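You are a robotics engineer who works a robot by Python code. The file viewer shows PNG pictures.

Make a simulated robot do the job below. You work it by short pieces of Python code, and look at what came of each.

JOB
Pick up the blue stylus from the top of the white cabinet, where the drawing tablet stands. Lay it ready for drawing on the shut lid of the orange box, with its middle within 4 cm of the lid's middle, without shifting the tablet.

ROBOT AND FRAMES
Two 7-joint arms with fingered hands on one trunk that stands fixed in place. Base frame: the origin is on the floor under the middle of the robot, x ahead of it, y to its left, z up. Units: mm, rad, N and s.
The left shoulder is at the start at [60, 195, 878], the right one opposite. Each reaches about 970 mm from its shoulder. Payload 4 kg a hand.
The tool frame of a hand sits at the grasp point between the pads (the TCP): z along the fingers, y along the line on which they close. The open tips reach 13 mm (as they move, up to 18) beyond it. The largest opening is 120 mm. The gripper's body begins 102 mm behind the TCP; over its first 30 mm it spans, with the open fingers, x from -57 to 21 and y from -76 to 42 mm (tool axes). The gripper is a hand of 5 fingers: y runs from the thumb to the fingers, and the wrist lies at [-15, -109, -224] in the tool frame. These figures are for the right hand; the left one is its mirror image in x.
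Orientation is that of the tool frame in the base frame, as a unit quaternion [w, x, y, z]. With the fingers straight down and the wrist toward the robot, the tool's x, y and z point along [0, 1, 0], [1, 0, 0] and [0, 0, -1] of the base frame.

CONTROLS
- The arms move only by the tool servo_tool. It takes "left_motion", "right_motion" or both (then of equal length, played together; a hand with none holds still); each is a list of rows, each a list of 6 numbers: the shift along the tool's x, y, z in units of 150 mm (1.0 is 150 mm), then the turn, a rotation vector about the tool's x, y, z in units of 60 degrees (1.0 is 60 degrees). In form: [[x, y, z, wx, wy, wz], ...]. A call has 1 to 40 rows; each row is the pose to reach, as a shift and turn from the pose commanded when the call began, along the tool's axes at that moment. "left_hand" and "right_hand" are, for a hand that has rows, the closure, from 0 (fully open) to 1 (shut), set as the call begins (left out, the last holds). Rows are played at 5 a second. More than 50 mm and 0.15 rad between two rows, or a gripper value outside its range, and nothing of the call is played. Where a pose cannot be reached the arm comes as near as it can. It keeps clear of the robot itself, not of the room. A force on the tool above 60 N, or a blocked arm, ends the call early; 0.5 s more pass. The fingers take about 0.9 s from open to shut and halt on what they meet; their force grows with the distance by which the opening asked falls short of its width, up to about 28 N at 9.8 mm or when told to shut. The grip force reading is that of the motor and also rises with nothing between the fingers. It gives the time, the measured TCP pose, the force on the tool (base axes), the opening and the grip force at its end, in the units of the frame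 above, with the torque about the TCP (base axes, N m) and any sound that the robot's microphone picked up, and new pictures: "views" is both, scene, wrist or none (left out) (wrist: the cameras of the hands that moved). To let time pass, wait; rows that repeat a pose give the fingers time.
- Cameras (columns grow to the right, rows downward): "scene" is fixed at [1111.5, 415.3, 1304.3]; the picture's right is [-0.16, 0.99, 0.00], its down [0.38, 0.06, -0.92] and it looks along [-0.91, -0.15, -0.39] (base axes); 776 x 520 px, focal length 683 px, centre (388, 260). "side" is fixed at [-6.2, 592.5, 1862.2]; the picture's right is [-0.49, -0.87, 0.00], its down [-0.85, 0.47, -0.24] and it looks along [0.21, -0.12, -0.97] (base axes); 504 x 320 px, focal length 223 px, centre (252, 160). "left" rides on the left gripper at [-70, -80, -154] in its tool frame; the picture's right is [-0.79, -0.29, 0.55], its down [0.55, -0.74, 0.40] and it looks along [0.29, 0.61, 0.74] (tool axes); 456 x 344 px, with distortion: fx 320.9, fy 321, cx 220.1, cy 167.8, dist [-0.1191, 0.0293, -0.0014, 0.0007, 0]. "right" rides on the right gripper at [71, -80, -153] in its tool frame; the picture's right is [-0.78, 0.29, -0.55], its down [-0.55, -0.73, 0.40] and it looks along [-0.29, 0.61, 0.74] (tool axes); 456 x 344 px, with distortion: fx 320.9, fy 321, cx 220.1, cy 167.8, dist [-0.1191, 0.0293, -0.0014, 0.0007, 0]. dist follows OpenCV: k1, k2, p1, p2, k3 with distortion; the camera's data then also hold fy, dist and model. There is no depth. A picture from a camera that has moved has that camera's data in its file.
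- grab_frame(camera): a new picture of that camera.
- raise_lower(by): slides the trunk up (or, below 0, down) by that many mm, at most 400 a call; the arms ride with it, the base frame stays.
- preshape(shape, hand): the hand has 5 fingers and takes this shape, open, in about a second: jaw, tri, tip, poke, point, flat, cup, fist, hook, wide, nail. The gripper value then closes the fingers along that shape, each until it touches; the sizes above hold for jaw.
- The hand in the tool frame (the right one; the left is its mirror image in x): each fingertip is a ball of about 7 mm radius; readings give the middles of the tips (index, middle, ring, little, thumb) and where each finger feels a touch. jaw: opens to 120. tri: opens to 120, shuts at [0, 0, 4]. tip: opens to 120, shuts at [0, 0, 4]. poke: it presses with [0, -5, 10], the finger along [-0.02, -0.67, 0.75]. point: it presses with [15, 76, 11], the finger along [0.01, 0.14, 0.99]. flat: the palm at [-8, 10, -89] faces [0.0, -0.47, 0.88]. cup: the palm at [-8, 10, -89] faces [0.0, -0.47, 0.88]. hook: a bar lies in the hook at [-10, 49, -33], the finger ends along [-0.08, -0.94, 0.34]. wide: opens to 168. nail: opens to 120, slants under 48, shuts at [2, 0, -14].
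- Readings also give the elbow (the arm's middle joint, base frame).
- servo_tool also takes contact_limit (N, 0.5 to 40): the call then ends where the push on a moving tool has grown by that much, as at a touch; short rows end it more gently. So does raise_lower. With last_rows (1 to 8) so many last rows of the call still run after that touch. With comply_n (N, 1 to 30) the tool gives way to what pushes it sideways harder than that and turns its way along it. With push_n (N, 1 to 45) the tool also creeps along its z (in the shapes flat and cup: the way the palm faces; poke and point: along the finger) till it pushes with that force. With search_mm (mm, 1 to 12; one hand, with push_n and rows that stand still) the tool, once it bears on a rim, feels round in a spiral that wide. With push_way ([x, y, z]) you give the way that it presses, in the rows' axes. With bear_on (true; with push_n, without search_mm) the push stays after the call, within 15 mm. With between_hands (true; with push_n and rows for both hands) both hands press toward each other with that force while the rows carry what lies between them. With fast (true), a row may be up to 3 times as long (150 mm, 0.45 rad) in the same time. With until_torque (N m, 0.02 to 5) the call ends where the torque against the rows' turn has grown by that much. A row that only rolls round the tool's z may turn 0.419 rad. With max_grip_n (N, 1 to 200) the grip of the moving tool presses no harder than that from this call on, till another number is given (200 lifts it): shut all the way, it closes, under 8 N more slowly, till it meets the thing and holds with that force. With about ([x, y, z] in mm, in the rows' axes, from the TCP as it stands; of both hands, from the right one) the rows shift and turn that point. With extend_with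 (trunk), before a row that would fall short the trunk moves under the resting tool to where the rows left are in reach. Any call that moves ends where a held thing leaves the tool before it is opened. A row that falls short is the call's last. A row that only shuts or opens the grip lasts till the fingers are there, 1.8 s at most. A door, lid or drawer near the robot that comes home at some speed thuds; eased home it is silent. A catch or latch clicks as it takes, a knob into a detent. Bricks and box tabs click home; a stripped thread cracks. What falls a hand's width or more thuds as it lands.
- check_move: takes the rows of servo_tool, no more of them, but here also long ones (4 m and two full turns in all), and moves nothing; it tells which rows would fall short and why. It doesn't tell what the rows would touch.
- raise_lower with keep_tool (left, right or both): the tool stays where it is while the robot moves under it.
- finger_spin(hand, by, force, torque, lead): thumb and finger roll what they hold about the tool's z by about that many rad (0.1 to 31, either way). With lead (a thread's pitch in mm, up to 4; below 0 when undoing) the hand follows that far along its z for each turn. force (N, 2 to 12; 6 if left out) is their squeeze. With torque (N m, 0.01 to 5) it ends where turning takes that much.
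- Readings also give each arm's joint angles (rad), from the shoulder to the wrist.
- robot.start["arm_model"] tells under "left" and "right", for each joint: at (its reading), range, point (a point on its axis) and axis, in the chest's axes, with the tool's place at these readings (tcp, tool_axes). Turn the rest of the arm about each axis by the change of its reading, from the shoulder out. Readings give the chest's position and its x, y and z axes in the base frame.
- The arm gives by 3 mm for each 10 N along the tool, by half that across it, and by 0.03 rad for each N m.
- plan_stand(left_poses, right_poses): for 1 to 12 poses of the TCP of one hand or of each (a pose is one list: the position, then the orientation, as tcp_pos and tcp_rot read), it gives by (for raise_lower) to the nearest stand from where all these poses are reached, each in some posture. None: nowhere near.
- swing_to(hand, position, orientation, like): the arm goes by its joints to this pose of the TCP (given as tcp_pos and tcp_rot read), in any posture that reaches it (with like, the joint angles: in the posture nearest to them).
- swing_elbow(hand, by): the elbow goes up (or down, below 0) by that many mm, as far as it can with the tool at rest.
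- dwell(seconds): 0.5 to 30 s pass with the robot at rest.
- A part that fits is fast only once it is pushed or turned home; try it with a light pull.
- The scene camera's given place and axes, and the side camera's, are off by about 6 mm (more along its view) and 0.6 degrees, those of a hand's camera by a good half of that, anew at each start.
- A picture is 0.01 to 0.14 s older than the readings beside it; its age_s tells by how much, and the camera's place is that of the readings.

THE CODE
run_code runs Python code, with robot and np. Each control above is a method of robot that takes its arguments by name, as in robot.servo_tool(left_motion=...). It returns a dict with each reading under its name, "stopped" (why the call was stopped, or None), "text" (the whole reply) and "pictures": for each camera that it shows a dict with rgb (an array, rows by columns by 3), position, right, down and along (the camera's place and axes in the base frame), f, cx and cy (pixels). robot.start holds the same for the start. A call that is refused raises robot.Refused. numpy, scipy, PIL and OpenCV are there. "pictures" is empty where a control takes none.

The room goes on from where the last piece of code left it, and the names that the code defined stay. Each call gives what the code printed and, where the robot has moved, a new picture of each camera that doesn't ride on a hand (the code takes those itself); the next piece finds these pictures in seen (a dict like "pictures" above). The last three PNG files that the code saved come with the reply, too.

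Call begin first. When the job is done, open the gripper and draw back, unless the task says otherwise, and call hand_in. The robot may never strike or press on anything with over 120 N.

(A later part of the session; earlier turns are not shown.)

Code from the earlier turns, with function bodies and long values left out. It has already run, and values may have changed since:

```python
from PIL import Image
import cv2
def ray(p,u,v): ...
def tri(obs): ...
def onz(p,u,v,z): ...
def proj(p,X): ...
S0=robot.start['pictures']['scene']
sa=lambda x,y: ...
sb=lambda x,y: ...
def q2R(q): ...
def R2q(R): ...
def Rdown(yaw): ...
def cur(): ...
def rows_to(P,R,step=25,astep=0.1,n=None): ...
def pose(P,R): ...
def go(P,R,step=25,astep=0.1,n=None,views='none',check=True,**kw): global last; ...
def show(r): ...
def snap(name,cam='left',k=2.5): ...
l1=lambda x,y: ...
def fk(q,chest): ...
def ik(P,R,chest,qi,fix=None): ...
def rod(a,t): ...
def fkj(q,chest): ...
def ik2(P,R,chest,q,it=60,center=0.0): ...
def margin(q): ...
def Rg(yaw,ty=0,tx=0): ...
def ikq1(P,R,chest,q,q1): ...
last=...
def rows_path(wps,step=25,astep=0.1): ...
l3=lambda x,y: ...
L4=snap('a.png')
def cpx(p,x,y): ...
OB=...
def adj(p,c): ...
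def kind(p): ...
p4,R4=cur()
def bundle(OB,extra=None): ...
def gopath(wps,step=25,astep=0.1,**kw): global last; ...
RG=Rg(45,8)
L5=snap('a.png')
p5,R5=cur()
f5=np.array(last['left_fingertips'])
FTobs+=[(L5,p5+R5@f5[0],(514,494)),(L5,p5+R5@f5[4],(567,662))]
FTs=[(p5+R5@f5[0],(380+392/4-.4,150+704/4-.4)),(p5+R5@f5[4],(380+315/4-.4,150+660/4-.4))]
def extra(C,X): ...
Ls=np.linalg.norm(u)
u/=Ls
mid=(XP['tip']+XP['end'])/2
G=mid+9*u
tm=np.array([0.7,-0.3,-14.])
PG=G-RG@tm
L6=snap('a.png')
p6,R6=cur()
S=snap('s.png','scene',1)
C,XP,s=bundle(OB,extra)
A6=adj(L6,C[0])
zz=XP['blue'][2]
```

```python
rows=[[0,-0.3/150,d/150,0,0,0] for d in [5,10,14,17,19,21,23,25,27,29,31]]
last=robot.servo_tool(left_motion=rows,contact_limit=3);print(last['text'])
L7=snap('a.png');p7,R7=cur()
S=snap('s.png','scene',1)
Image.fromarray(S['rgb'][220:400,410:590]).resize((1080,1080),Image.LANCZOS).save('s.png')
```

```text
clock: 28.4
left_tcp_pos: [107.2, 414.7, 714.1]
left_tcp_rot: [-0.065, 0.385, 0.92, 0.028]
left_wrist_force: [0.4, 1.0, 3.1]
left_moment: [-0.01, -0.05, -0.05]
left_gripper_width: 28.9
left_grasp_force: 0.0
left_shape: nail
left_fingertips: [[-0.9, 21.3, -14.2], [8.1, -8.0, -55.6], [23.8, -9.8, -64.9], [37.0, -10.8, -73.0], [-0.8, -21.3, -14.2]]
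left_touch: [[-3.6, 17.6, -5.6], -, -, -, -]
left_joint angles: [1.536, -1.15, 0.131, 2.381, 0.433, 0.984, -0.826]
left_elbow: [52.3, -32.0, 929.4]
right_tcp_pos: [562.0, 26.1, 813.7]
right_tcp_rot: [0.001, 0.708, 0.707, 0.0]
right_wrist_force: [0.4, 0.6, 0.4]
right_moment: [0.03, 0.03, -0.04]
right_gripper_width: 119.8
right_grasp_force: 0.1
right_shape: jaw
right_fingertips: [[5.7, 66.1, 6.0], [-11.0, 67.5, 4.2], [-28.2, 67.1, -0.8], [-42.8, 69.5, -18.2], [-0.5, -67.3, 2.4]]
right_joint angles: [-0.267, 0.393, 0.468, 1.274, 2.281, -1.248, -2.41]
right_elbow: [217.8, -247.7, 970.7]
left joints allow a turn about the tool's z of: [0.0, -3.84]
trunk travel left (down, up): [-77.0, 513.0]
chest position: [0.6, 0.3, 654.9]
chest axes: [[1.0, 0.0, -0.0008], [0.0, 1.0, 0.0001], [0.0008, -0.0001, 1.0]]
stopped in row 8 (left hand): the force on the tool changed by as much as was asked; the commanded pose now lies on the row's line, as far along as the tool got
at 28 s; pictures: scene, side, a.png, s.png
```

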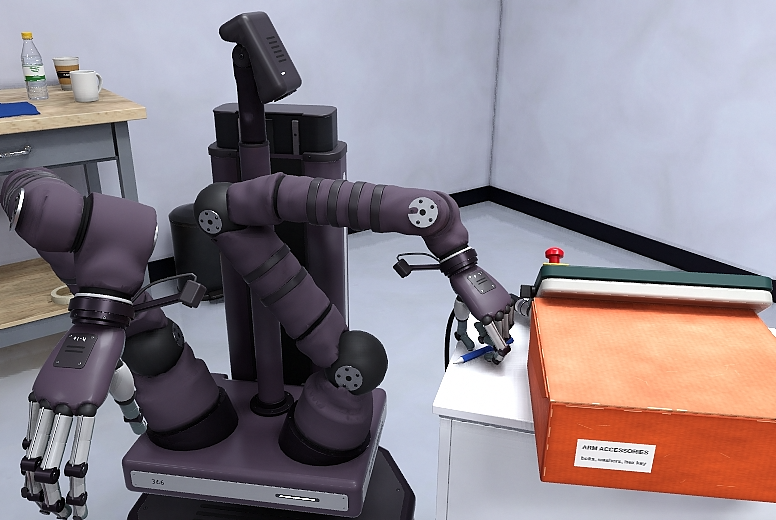

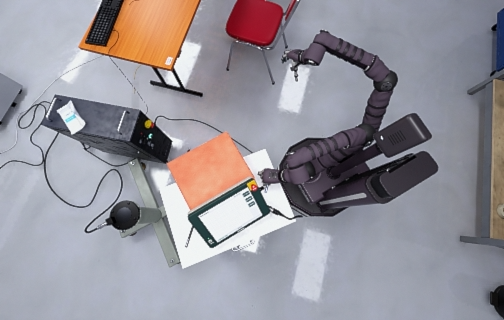

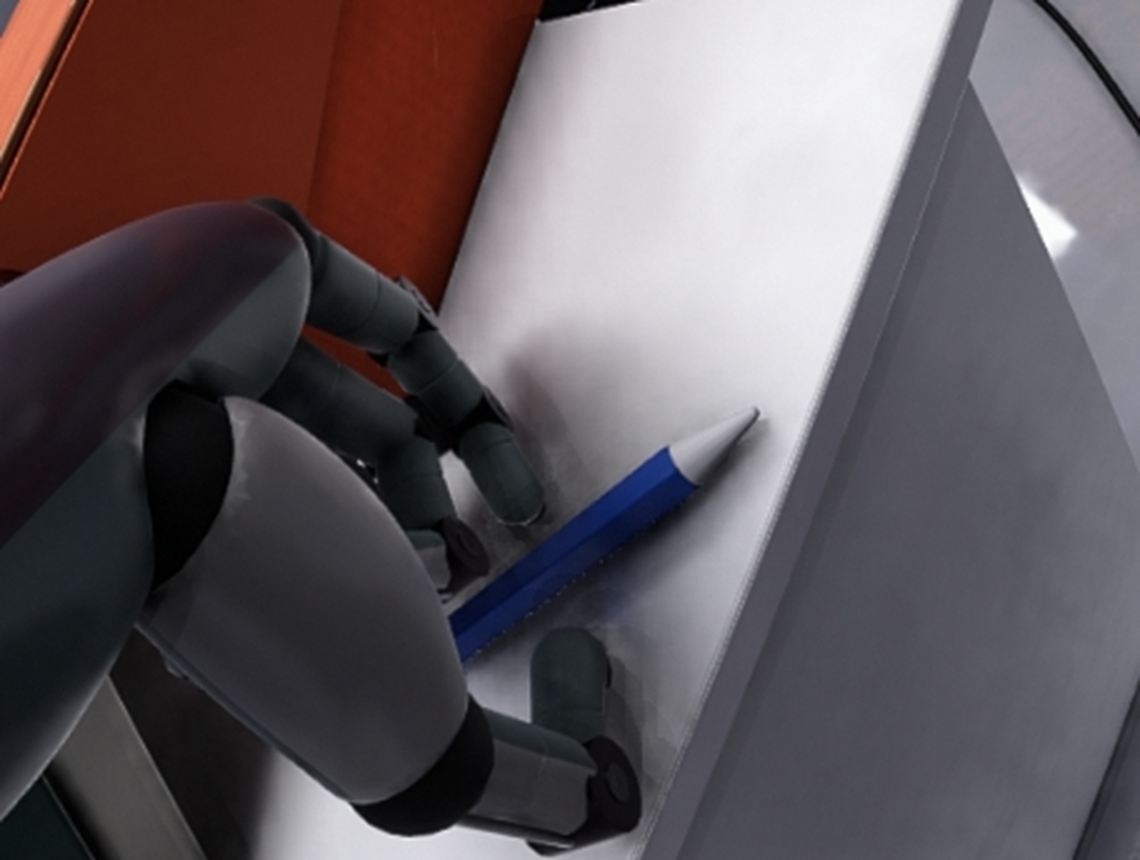

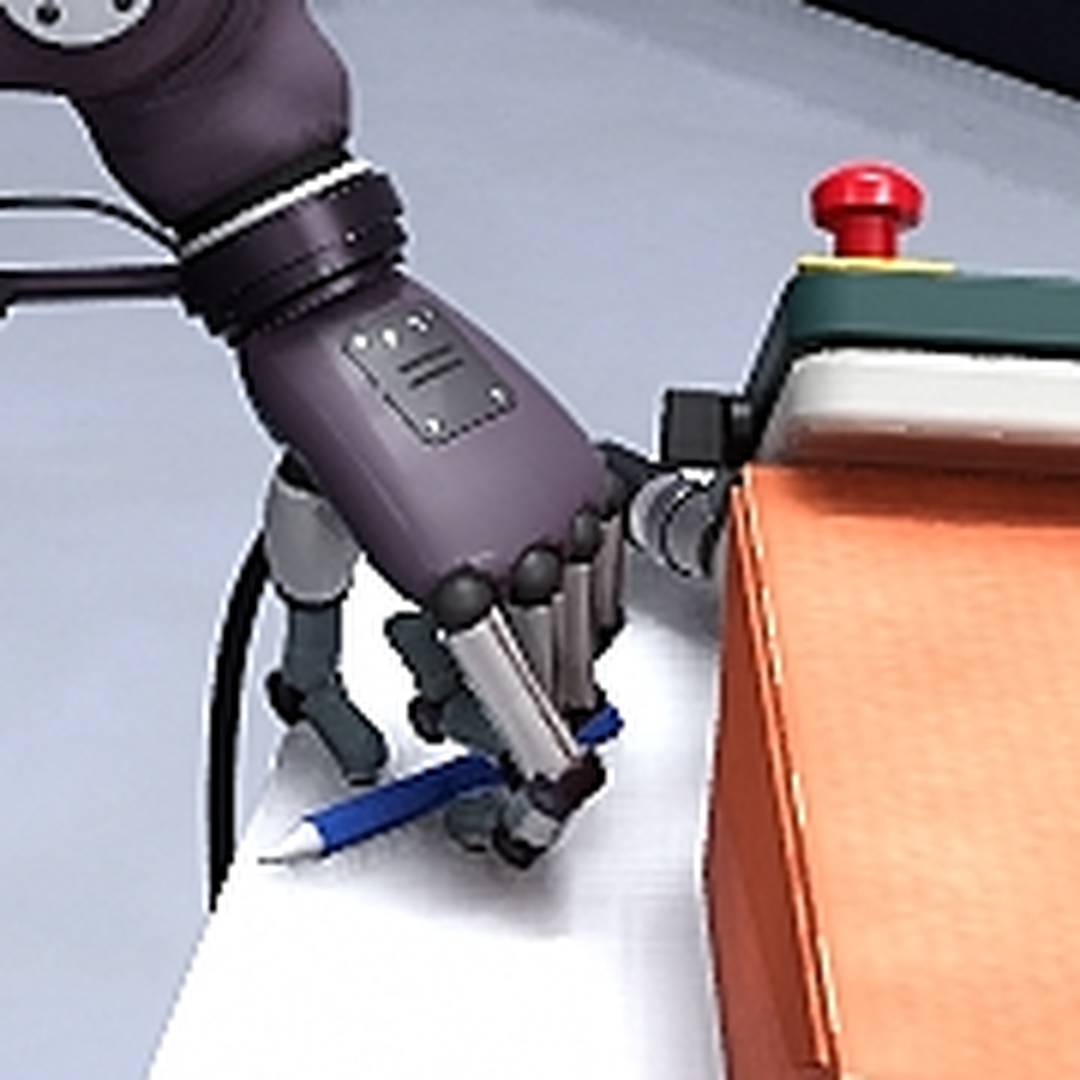

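```python
last=robot.servo_tool(left_motion=[[0]*6]*6,left_hand=1.0,max_grip_n=5,push_n=3);print(last['text'])
L8=snap('a.png');p8,R8=cur()
S=snap('s.png','scene',1)
Image.fromarray(S['rgb'][220:400,410:590]).resize((1080,1080),Image.LANCZOS).save('s.png')
```

```text
clock: 30.6
left_tcp_pos: [106.8, 414.6, 714.3]
left_tcp_rot: [-0.065, 0.385, 0.92, 0.027]
left_wrist_force: [-0.9, 0.3, 3.6]
left_mean force: [0.11, 0.42, 3.14]
left_moment: [0.02, -0.04, 0.03]
left_gripper_width: 7.3
left_grasp_force: 4.7
left_shape: nail
left_fingertips: [[-2.0, 9.0, -13.3], [7.9, -7.5, -67.0], [24.4, -7.5, -76.1], [37.2, -8.5, -80.9], [-0.8, -12.2, -14.7]]
left_touch: [[-2.7, 6.5, -10.4], -, -, -, [-1.2, -6.9, -11.4]]
left_joint angles: [1.536, -1.15, 0.131, 2.381, 0.433, 0.986, -0.826]
left_elbow: [52.3, -32.0, 929.4]
right_tcp_pos: [561.9, 26.1, 813.8]
right_tcp_rot: [0.001, 0.708, 0.707, 0.0]
right_wrist_force: [-0.1, -0.1, 0.0]
right_mean force: [-0.2, -0.01, -0.02]
right_moment: [0.0, -0.04, 0.0]
right_gripper_width: 119.8
right_grasp_force: 0.2
right_shape: jaw
right_fingertips: [[5.7, 66.1, 6.0], [-11.0, 67.5, 4.2], [-28.2, 67.1, -0.8], [-42.8, 69.5, -18.2], [-0.5, -67.3, 2.4]]
right_joint angles: [-0.267, 0.393, 0.468, 1.274, 2.281, -1.248, -2.41]
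right_elbow: [217.8, -247.7, 970.7]
left joints allow a turn about the tool's z of: [0.0, -3.84]
trunk travel left (down, up): [-77.0, 513.0]
chest position: [0.5, 0.2, 654.9]
chest axes: [[1.0, 0.0, -0.0008], [0.0, 1.0, 0.0001], [0.0008, -0.0001, 1.0]]
at 31 s; pictures: scene, side, a.png, s.png
```

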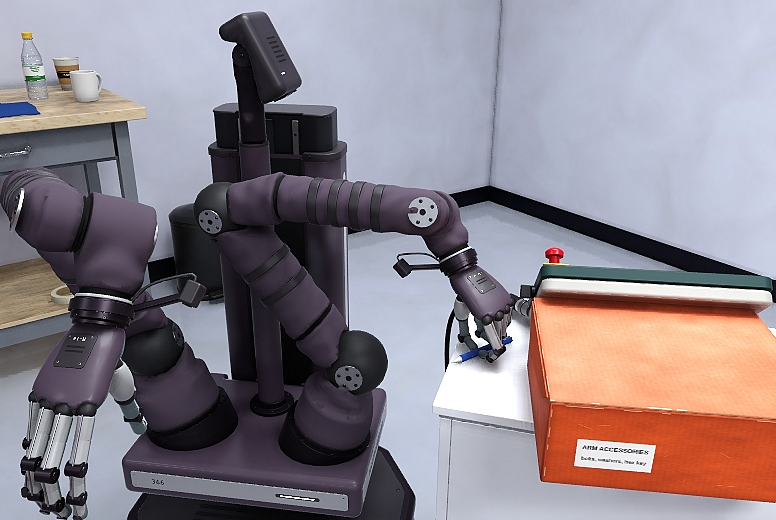

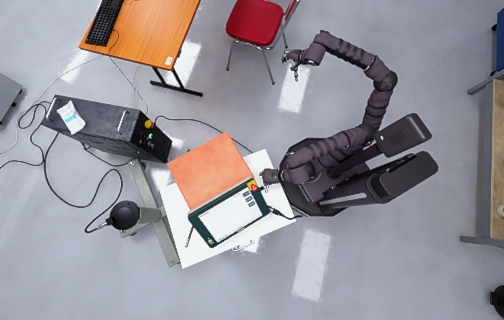

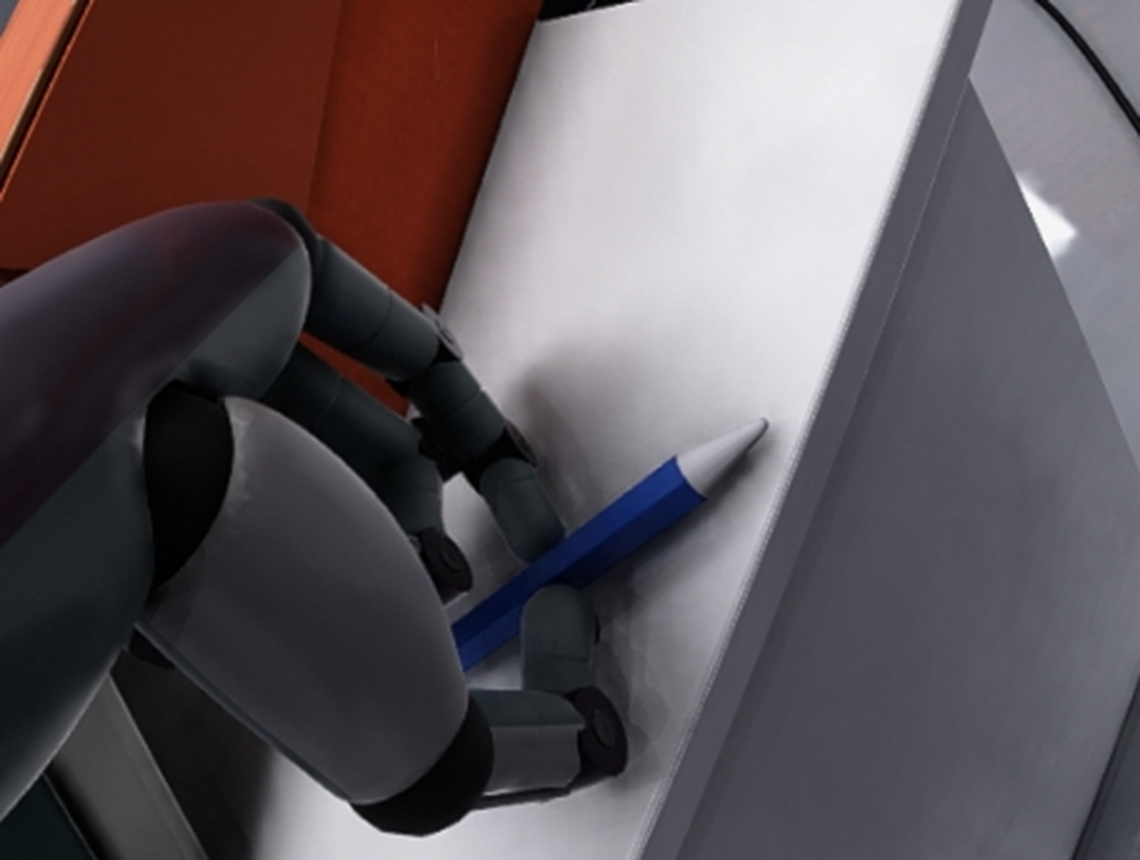

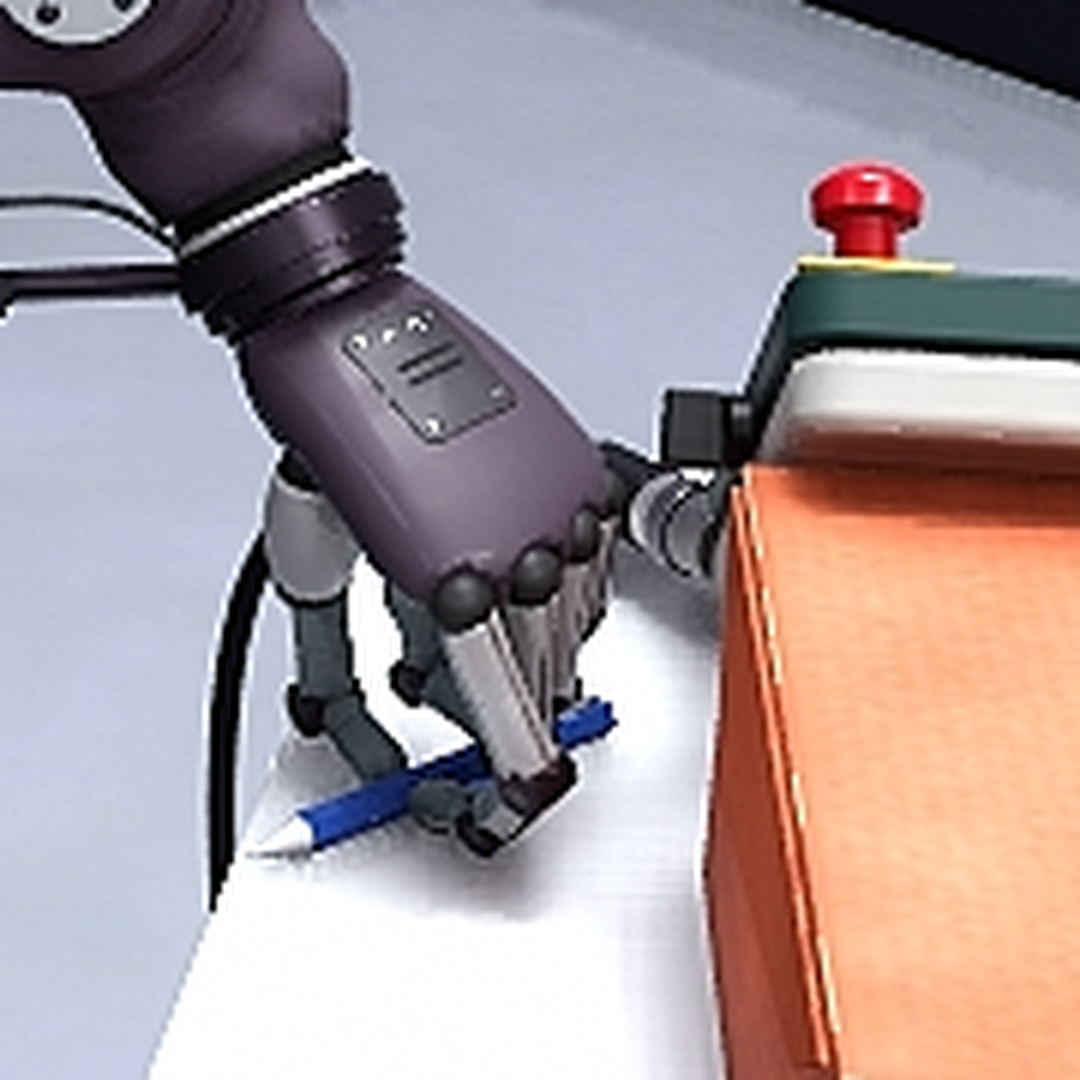

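```python
last=robot.servo_tool(left_motion=[[0,0,-d/150,0,0,0] for d in [3,7,13,20,20]]);print(last['text'])
L9=snap('a.png');p9,R9=cur()
S9=snap('s.png','scene',1)
Image.fromarray(S9['rgb'][220:400,410:590]).resize((1080,1080),Image.LANCZOS).save('s.png')
```

```text
clock: 32.4
left_tcp_pos: [108.5, 411.5, 734.1]
left_tcp_rot: [-0.065, 0.385, 0.92, 0.027]
left_wrist_force: [0.9, -0.3, 0.5]
left_moment: [0.0, -0.02, 0.0]
left_gripper_width: 4.8
left_grasp_force: 5.5
left_shape: nail
left_fingertips: [[-2.9, 7.9, -13.3], [8.0, -4.2, -68.2], [23.9, -7.6, -77.1], [38.4, -6.8, -83.0], [-1.6, -13.5, -13.6]]
left_touch: [[-1.6, 2.7, -8.7], -, -, -, [-1.0, -6.3, -10.2]]
left_joint angles: [1.536, -1.154, 0.134, 2.328, 0.419, 1.035, -0.796]
left_elbow: [51.4, -30.3, 927.6]
right_tcp_pos: [562.0, 26.1, 813.8]
right_tcp_rot: [0.001, 0.708, 0.707, 0.0]
right_wrist_force: [-0.1, 0.3, -0.5]
right_moment: [0.01, 0.02, -0.04]
right_gripper_width: 119.8
right_grasp_force: 0.1
right_shape: jaw
right_fingertips: [[5.7, 66.1, 6.0], [-11.0, 67.5, 4.2], [-28.2, 67.1, -0.8], [-42.8, 69.5, -18.2], [-0.5, -67.3, 2.4]]
right_joint angles: [-0.267, 0.393, 0.468, 1.274, 2.281, -1.25, -2.41]
right_elbow: [217.8, -247.7, 970.7]
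left joints allow a turn about the tool's z of: [0.0, -3.84]
trunk travel left (down, up): [-77.0, 513.0]
chest position: [0.5, 0.3, 654.9]
chest axes: [[1.0, 0.0, -0.0008], [0.0, 1.0, 0.0], [0.0008, 0.0, 1.0]]
at 32 s; pictures: scene, side, a.png, s.png
```

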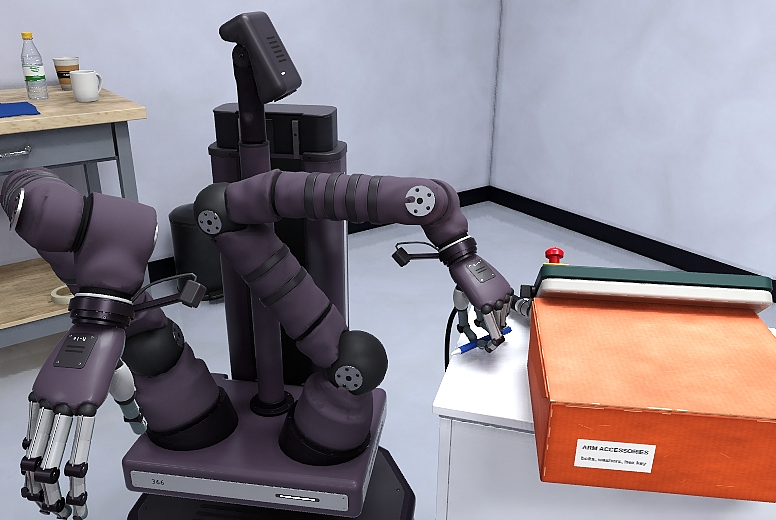

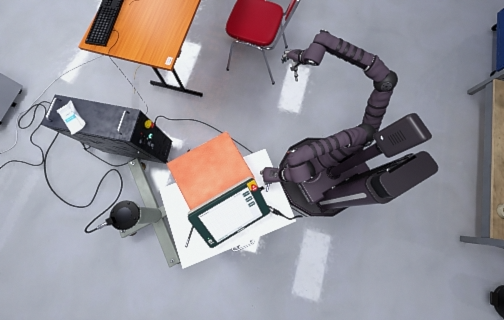

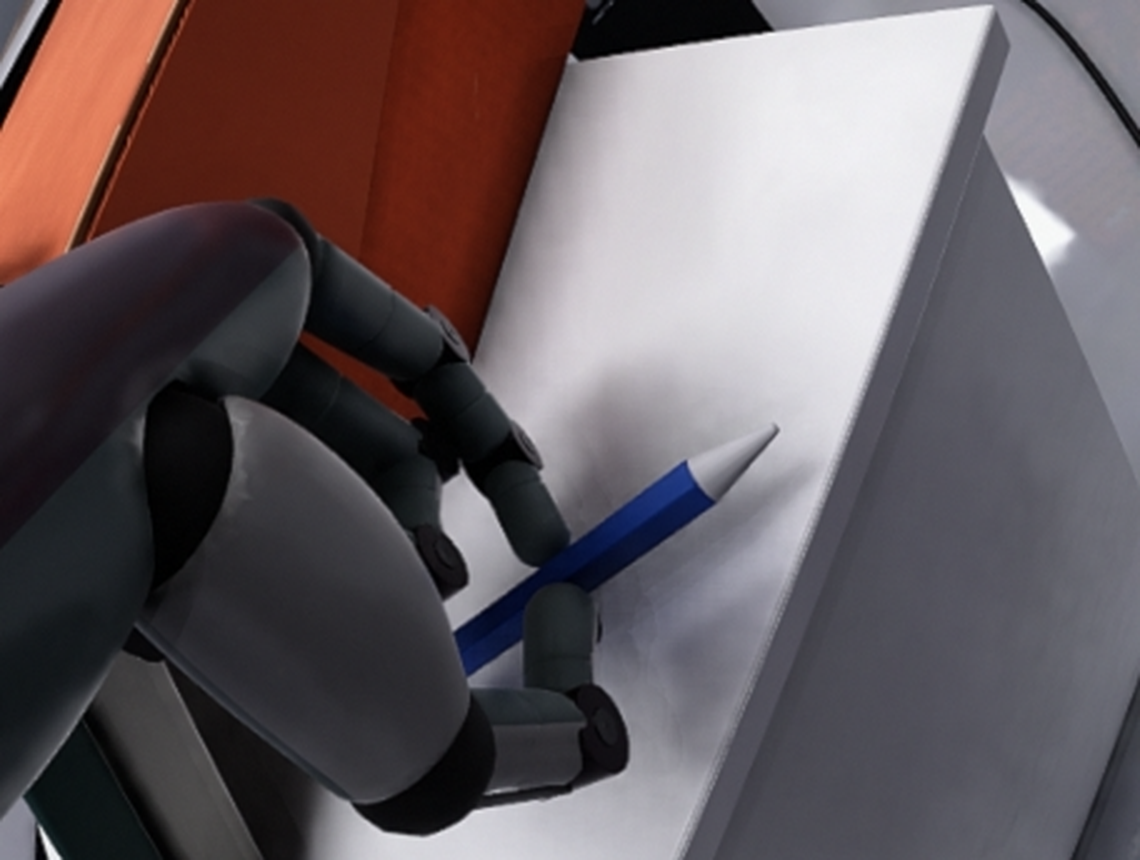

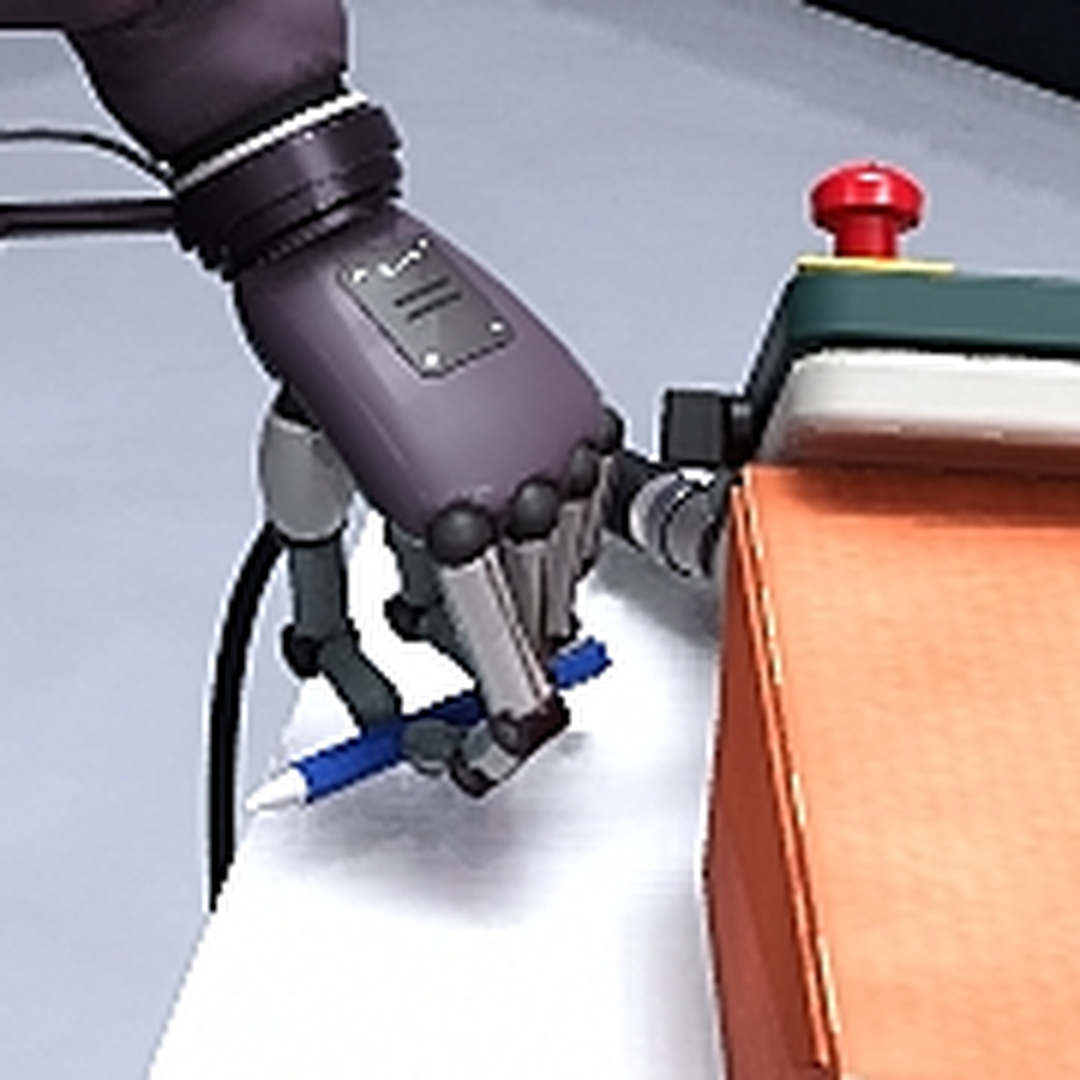

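```python
last=robot.dwell(seconds=2.5);show(last);print(last['left_fingertips'],last['left_touch'])
L10=snap('a.png')
def bluemask(p):
    r=p['rgb'].astype(int);return (r[...,2]>r[...,0]+25)&(r[...,2]>r[...,1]+18)&(r[...,0]<70)
def blueinfo(p):
    m=bluemask(p);m[:130]=0;m[:,:170]=0;m[:,340:]=0;m[300:]=0
    n,lab,st,cen=cv2.connectedComponentsWithStats(m.astype(np.uint8));k=1+np.argmax(st[1:,4])
    ys,xs=np.nonzero(lab==k);return len(xs),xs.mean().round(1),ys.mean().round(1),xs.max(),ys.min()
print(blueinfo(L8),blueinfo(L9),blueinfo(L10))
```

```text
{'stopped': None, 'left_tcp_pos': [109.0, 411.5, 733.8], 'left_tcp_rot': [-0.065, 0.385, 0.92, 0.027], 'left_wrist_force': [0.7, -0.2, -0.1], 'left_gripper_width': 4.8, 'left_grasp_force': 4.8, 'left_elbow': [51.4, -30.3, 927.6], 'left_joint angles': [1.536, -1.154, 0.136, 2.33, 0.421, 1.035, -0.796]}
[[-2.9, 7.9, -13.3], [8.0, -4.2, -68.2], [23.9, -7.6, -77.1], [38.4, -6.8, -83.0], [-1.6, -13.5, -13.6]] [[-1.1, 3.0, -9.0], None, None, None, [-0.8, -6.5, -10.1]]
(1923, np.float64(230.9), np.float64(222.4), np.int64(280), np.int64(183)) (1851, np.float64(235.3), np.float64(223.3), np.int64(285), np.int64(185)) (1821, np.float64(235.4), np.float64(223.2), np.int64(285), np.int64(185))
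at 35 s; pictures: scene, side, a.png
```

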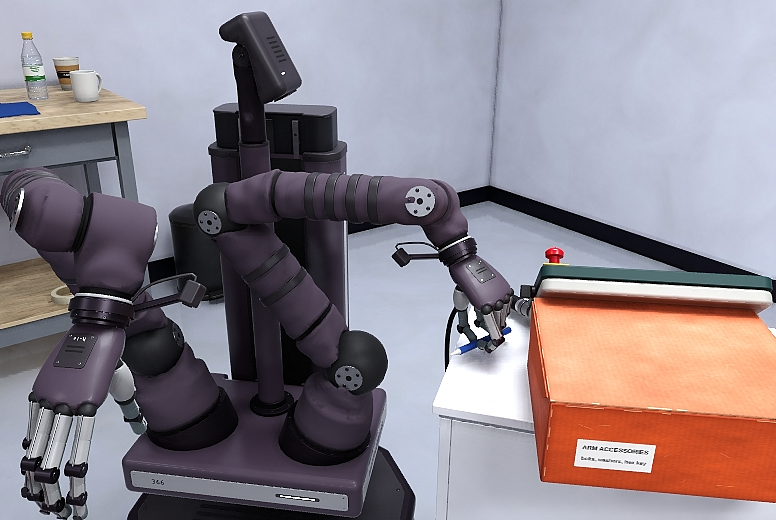

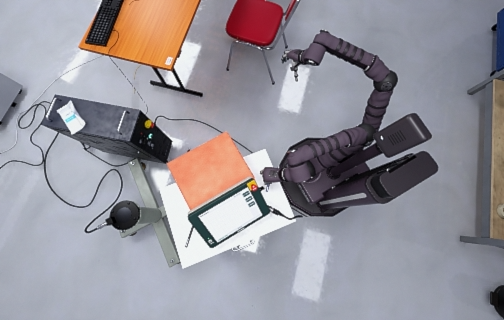

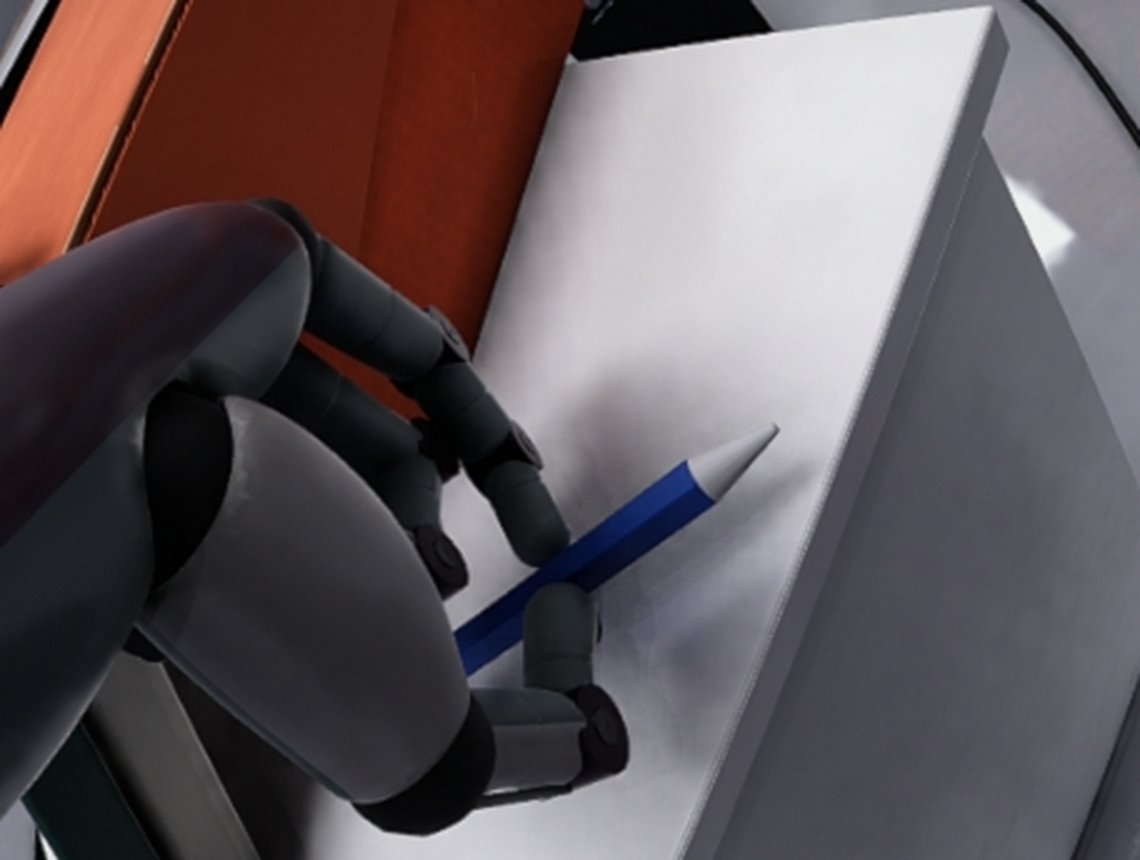

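```python
gopath([([135,403,745],RG),([195,405,775],RG),([215,405,890],RG)],step=10)
print(last['left_fingertips'],last['left_touch'])
L11=snap('a.png');print(blueinfo(L11))
```

```text
{'stopped': None, 'left_tcp_pos': [215.4, 407.7, 888.0], 'left_tcp_rot': [-0.061, 0.381, 0.922, 0.024], 'left_wrist_force': [0.2, 0.2, -0.6], 'left_gripper_width': 4.7, 'left_grasp_force': 3.1, 'left_elbow': [91.0, 3.6, 950.2], 'left_joint angles': [1.642, -1.023, 0.37, 1.785, 0.443, 1.337, -0.475]}
[[-2.8, 8.4, -13.0], [8.9, -7.3, -66.0], [23.7, -8.0, -73.9], [37.7, -8.9, -81.4], [-1.6, -13.5, -13.6]] [[0.0, 2.7, -9.2], None, None, None, [-2.3, -6.7, -11.6]]
(1807, np.float64(236.6), np.float64(223.3), np.int64(286), np.int64(184))
at 40 s; pictures: scene, side, a.png
```

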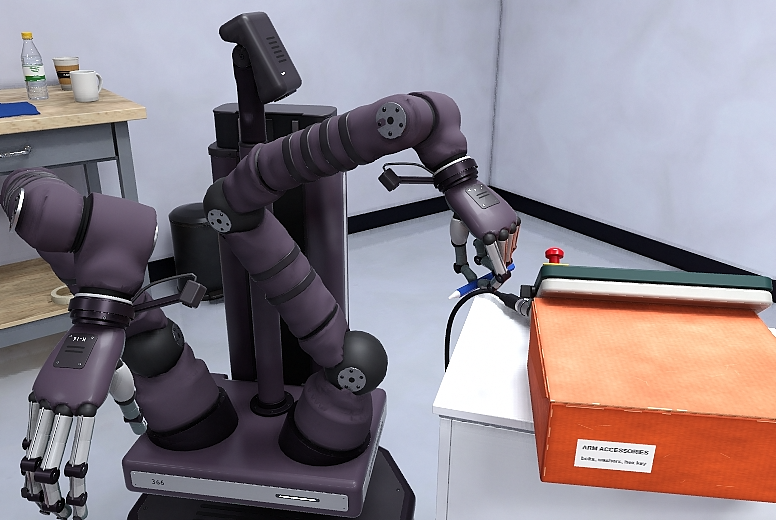

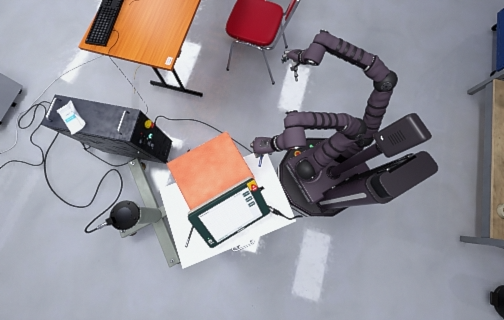

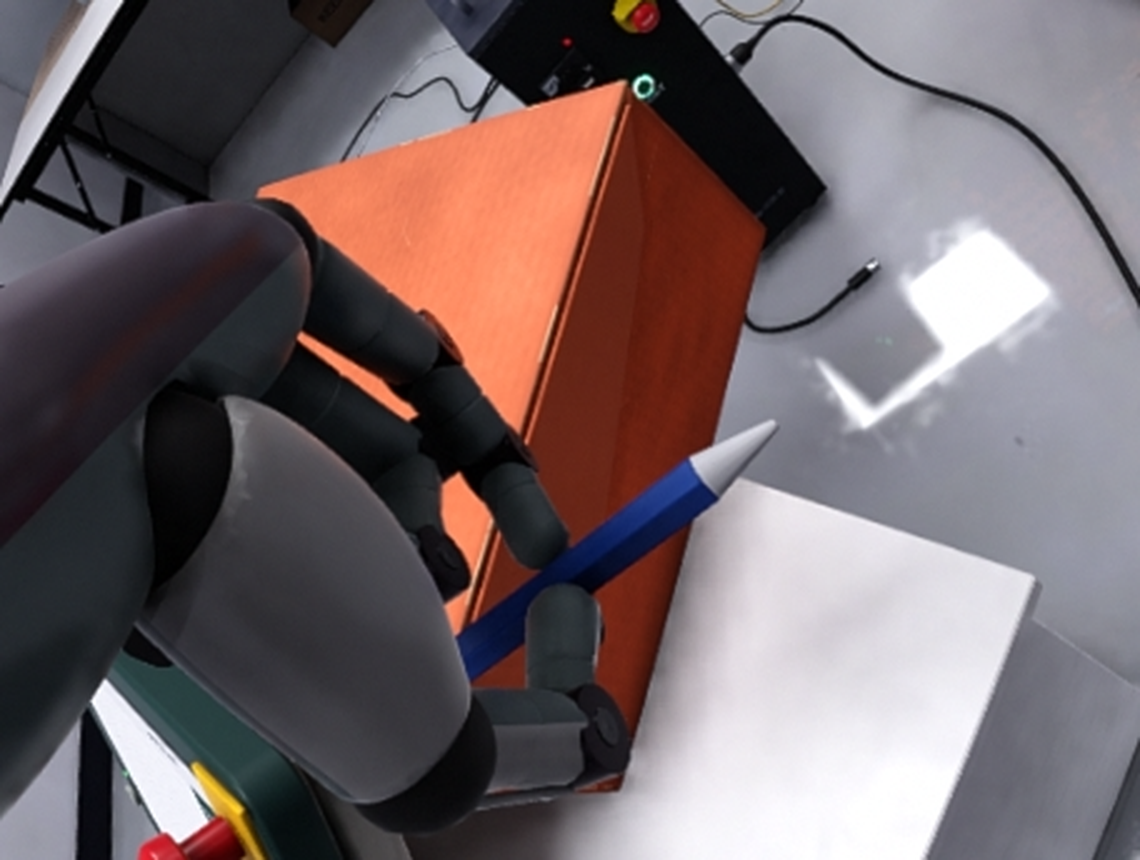

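```python
OB['btnf'].append(cpx(L11,626,81));OB['btff'].append(cpx(L11,258,190));OB['bbnf'].append(cpx(L11,765,232));OB['cab'].append(cpx(L11,1034,575))
C,XP,s=bundle(OB,extra)
for n in ['btnf','btnr','btff']: print(n,XP[n].round(1))
LM=(XP['btnr']+XP['btff'])/2;print('lid middle',LM, np.linalg.norm(XP['btnf']-XP['btnr']),np.linalg.norm(XP['btnf']-XP['btff']))
offs=mid-p8; offs[2]=0; print('stylus middle from TCP',offs)
PT_=np.r_[LM[:2]-offs[:2]+[2,0],875]
gopath([([272,460,890],RG),(PT_,RG)],step=12)
print(last['left_fingertips'],last['left_touch'])
L12=snap('a.png');print(blueinfo(L12));p12,R12=cur()
S12=snap('s.png','scene',1)
Image.fromarray(S12['rgb'][160:440,496:776]).resize((1120,1120),Image.LANCZOS).save('s.png')
```

```text
btnf [405.3 500.9 840. ]
btnr [126.9 490.6 840.1]
btff [391.3 818.2 846.4]
lid middle [259.09265286 654.4050585  843.24339353] 278.6049025771447 317.66244423044964
stylus middle from TCP [-5.06244176  6.65593213  0.        ]
{'stopped': None, 'left_tcp_pos': [264.1, 646.4, 878.6], 'left_tcp_rot': [-0.067, 0.38, 0.922, 0.031], 'left_wrist_force': [-0.3, 0.0, -0.2], 'left_gripper_width': 4.7, 'left_grasp_force': 2.7, 'left_elbow': [116.2, 218.6, 1004.4], 'left_joint angles': [1.89, -0.398, 0.684, 1.354, 0.251, 1.112, -0.438]}
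[[-2.8, 8.4, -13.0], [7.8, -7.0, -65.0], [24.1, -8.4, -72.6], [36.6, -9.3, -80.9], [-1.6, -13.5, -13.6]] [[0.5, 3.2, -8.7], None, None, None, [-1.9, -7.5, -12.0]]
(1591, np.float64(233.0), np.float64(227.1), np.int64(285), np.int64(192))
at 46 s; pictures: scene, side, a.png, s.png
```

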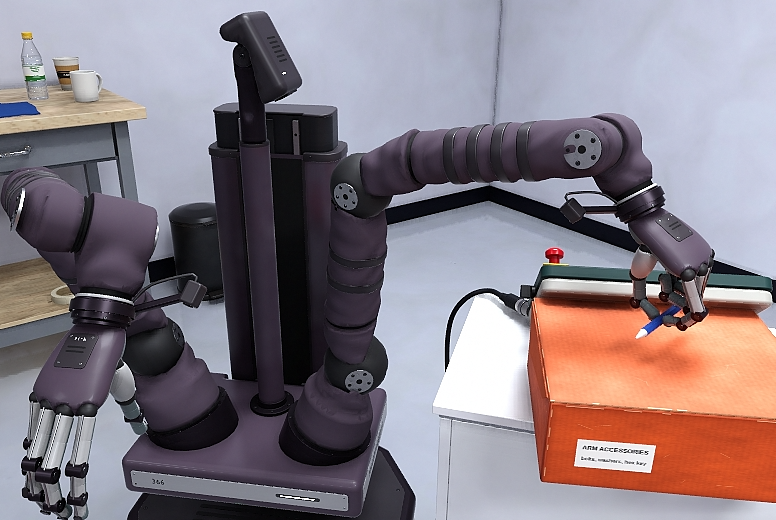

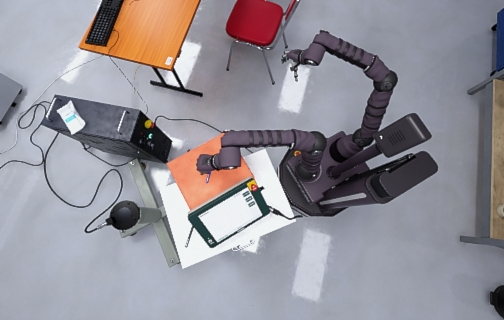

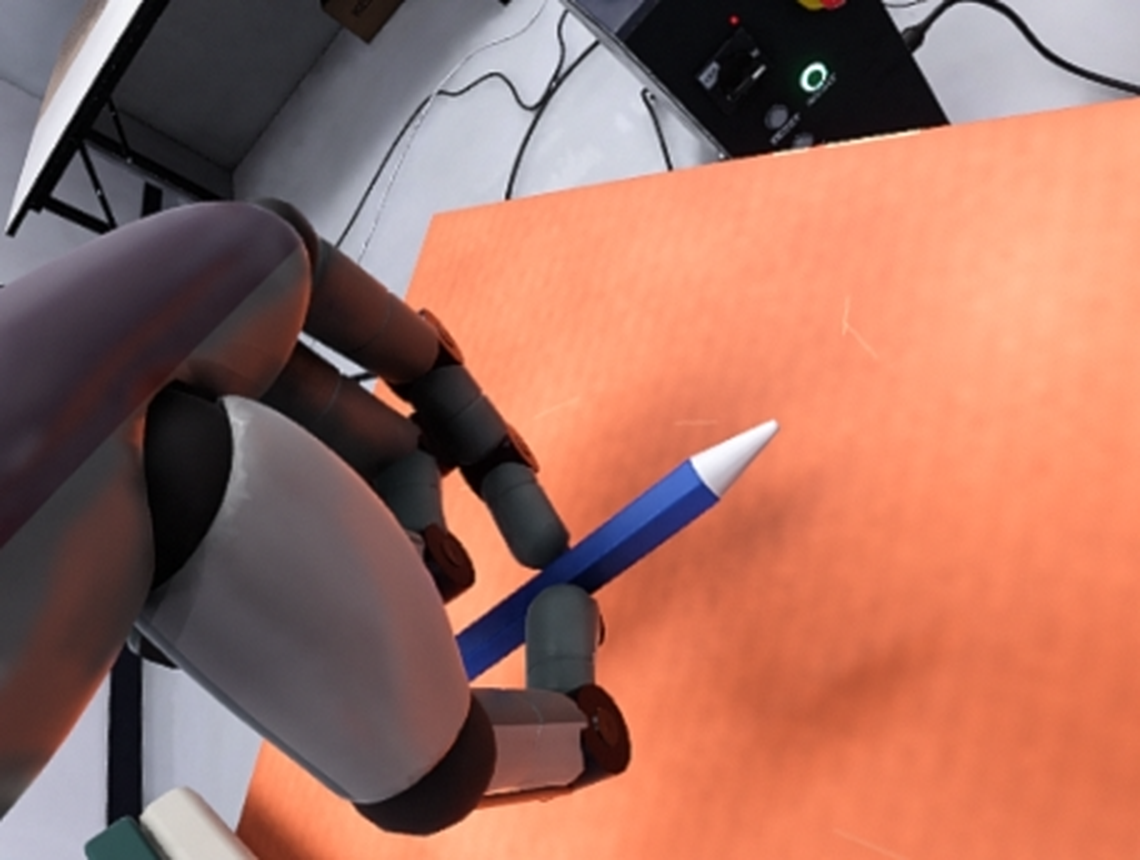

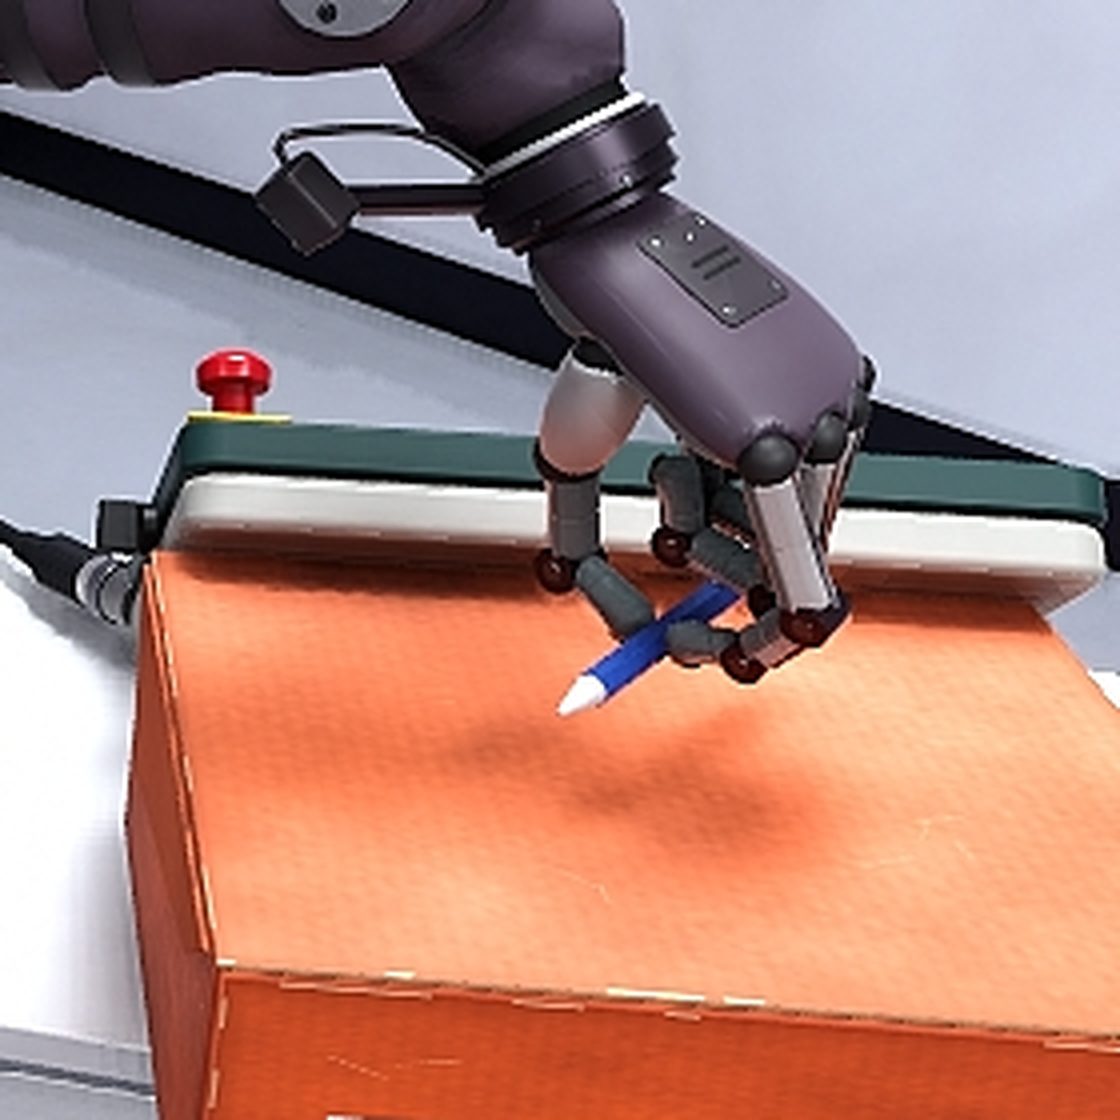

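```python
OB['btff'].append(cpx(L12,434,215))
C,XP,s=bundle(OB,extra)
for n in ['btnf','btnr','btff']: print(n,XP[n].round(1))
LM=(XP['btnr']+XP['btff'])/2;print('lid middle',LM)
xy=LM[:2]-offs[:2]
gopath([(np.r_[xy,852],RG)],step=8,contact_limit=2)
if not last['stopped']:
    gopath([(np.r_[xy,828],RG)],step=1.5,contact_limit=2)
print(last['text'])
L13=snap('a.png');print(blueinfo(L13));p13,R13=cur()
S13=snap('s.png','scene',1)
Image.fromarray(S13['rgb'][230:410,580:760]).resize((1080,1080),Image.LANCZOS).save('s.png')
```

```text
btnf [405.5 500.2 839.8]
btnr [127.3 490.4 840.1]
btff [393.  815.7 846.1]
lid middle [260.15836723 653.01445629 843.05914743]
{'stopped': None, 'left_tcp_pos': [265.9, 647.0, 851.3], 'left_tcp_rot': [-0.064, 0.381, 0.922, 0.026], 'left_wrist_force': [0.0, 0.9, -0.2], 'left_gripper_width': 4.7, 'left_grasp_force': 2.7, 'left_elbow': [115.9, 215.2, 1004.3], 'left_joint angles': [1.876, -0.407, 0.677, 1.438, 0.262, 1.047, -0.45]}
{'stopped': "stopped in row 12 (left hand): the force on the tool changed by as much as was asked; the commanded pose now lies on the row's line, as far along as the tool got", 'left_tcp_pos': [265.7, 646.5, 837.8], 'left_tcp_rot': [-0.065, 0.381, 0.922, 0.026], 'left_wrist_force': [0.5, 0.6, 0.1], 'left_gripper_width': 5.2, 'left_grasp_force': 2.8, 'left_elbow': [116.6, 212.2, 1008.2], 'left_joint angles': [1.868, -0.412, 0.674, 1.485, 0.267, 1.009, -0.457]}
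clock: 50.1
left_tcp_pos: [265.7, 646.5, 837.8]
left_tcp_rot: [-0.065, 0.381, 0.922, 0.026]
left_wrist_force: [0.5, 0.6, 0.1]
left_moment: [-0.04, 0.0, 0.03]
left_gripper_width: 5.2
left_grasp_force: 2.8
left_shape: nail
left_fingertips: [[-2.8, 8.4, -13.0], [8.0, -6.8, -64.3], [24.1, -8.4, -72.6], [36.6, -9.3, -80.9], [-1.0, -12.5, -13.5]]
left_touch: [[-1.1, 3.5, -9.1], -, -, -, [-1.1, -7.8, -9.7]]
left_joint angles: [1.868, -0.412, 0.674, 1.485, 0.267, 1.009, -0.457]
left_elbow: [116.6, 212.2, 1008.2]
right_tcp_pos: [562.3, 26.7, 813.5]
right_tcp_rot: [0.001, 0.708, 0.707, -0.001]
right_wrist_force: [0.8, 0.3, 0.0]
right_moment: [-0.01, 0.0, 0.04]
right_gripper_width: 119.8
right_grasp_force: 0.2
right_shape: jaw
right_fingertips: [[5.7, 66.1, 6.0], [-11.0, 67.5, 4.2], [-28.2, 67.1, -0.8], [-42.8, 69.5, -18.2], [-0.5, -67.3, 2.4]]
right_joint angles: [-0.267, 0.393, 0.468, 1.276, 2.281, -1.248, -2.41]
right_elbow: [216.7, -243.6, 970.1]
left joints allow a turn about the tool's z of: [1.571, -1.745]
trunk travel left (down, up): [-78.0, 512.0]
chest position: [0.9, -0.1, 654.7]
chest axes: [[1.0, 0.0, -0.0012], [0.0, 1.0, -0.0008], [0.0012, 0.0008, 1.0]]
stopped in row 12 (left hand): the force on the tool changed by as much as was asked; the commanded pose now lies on the row's line, as far along as the tool got
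(1623, np.float64(233.7), np.float64(223.3), np.int64(281), np.int64(185))
at 50 s; pictures: scene, side, a.png, s.png
```

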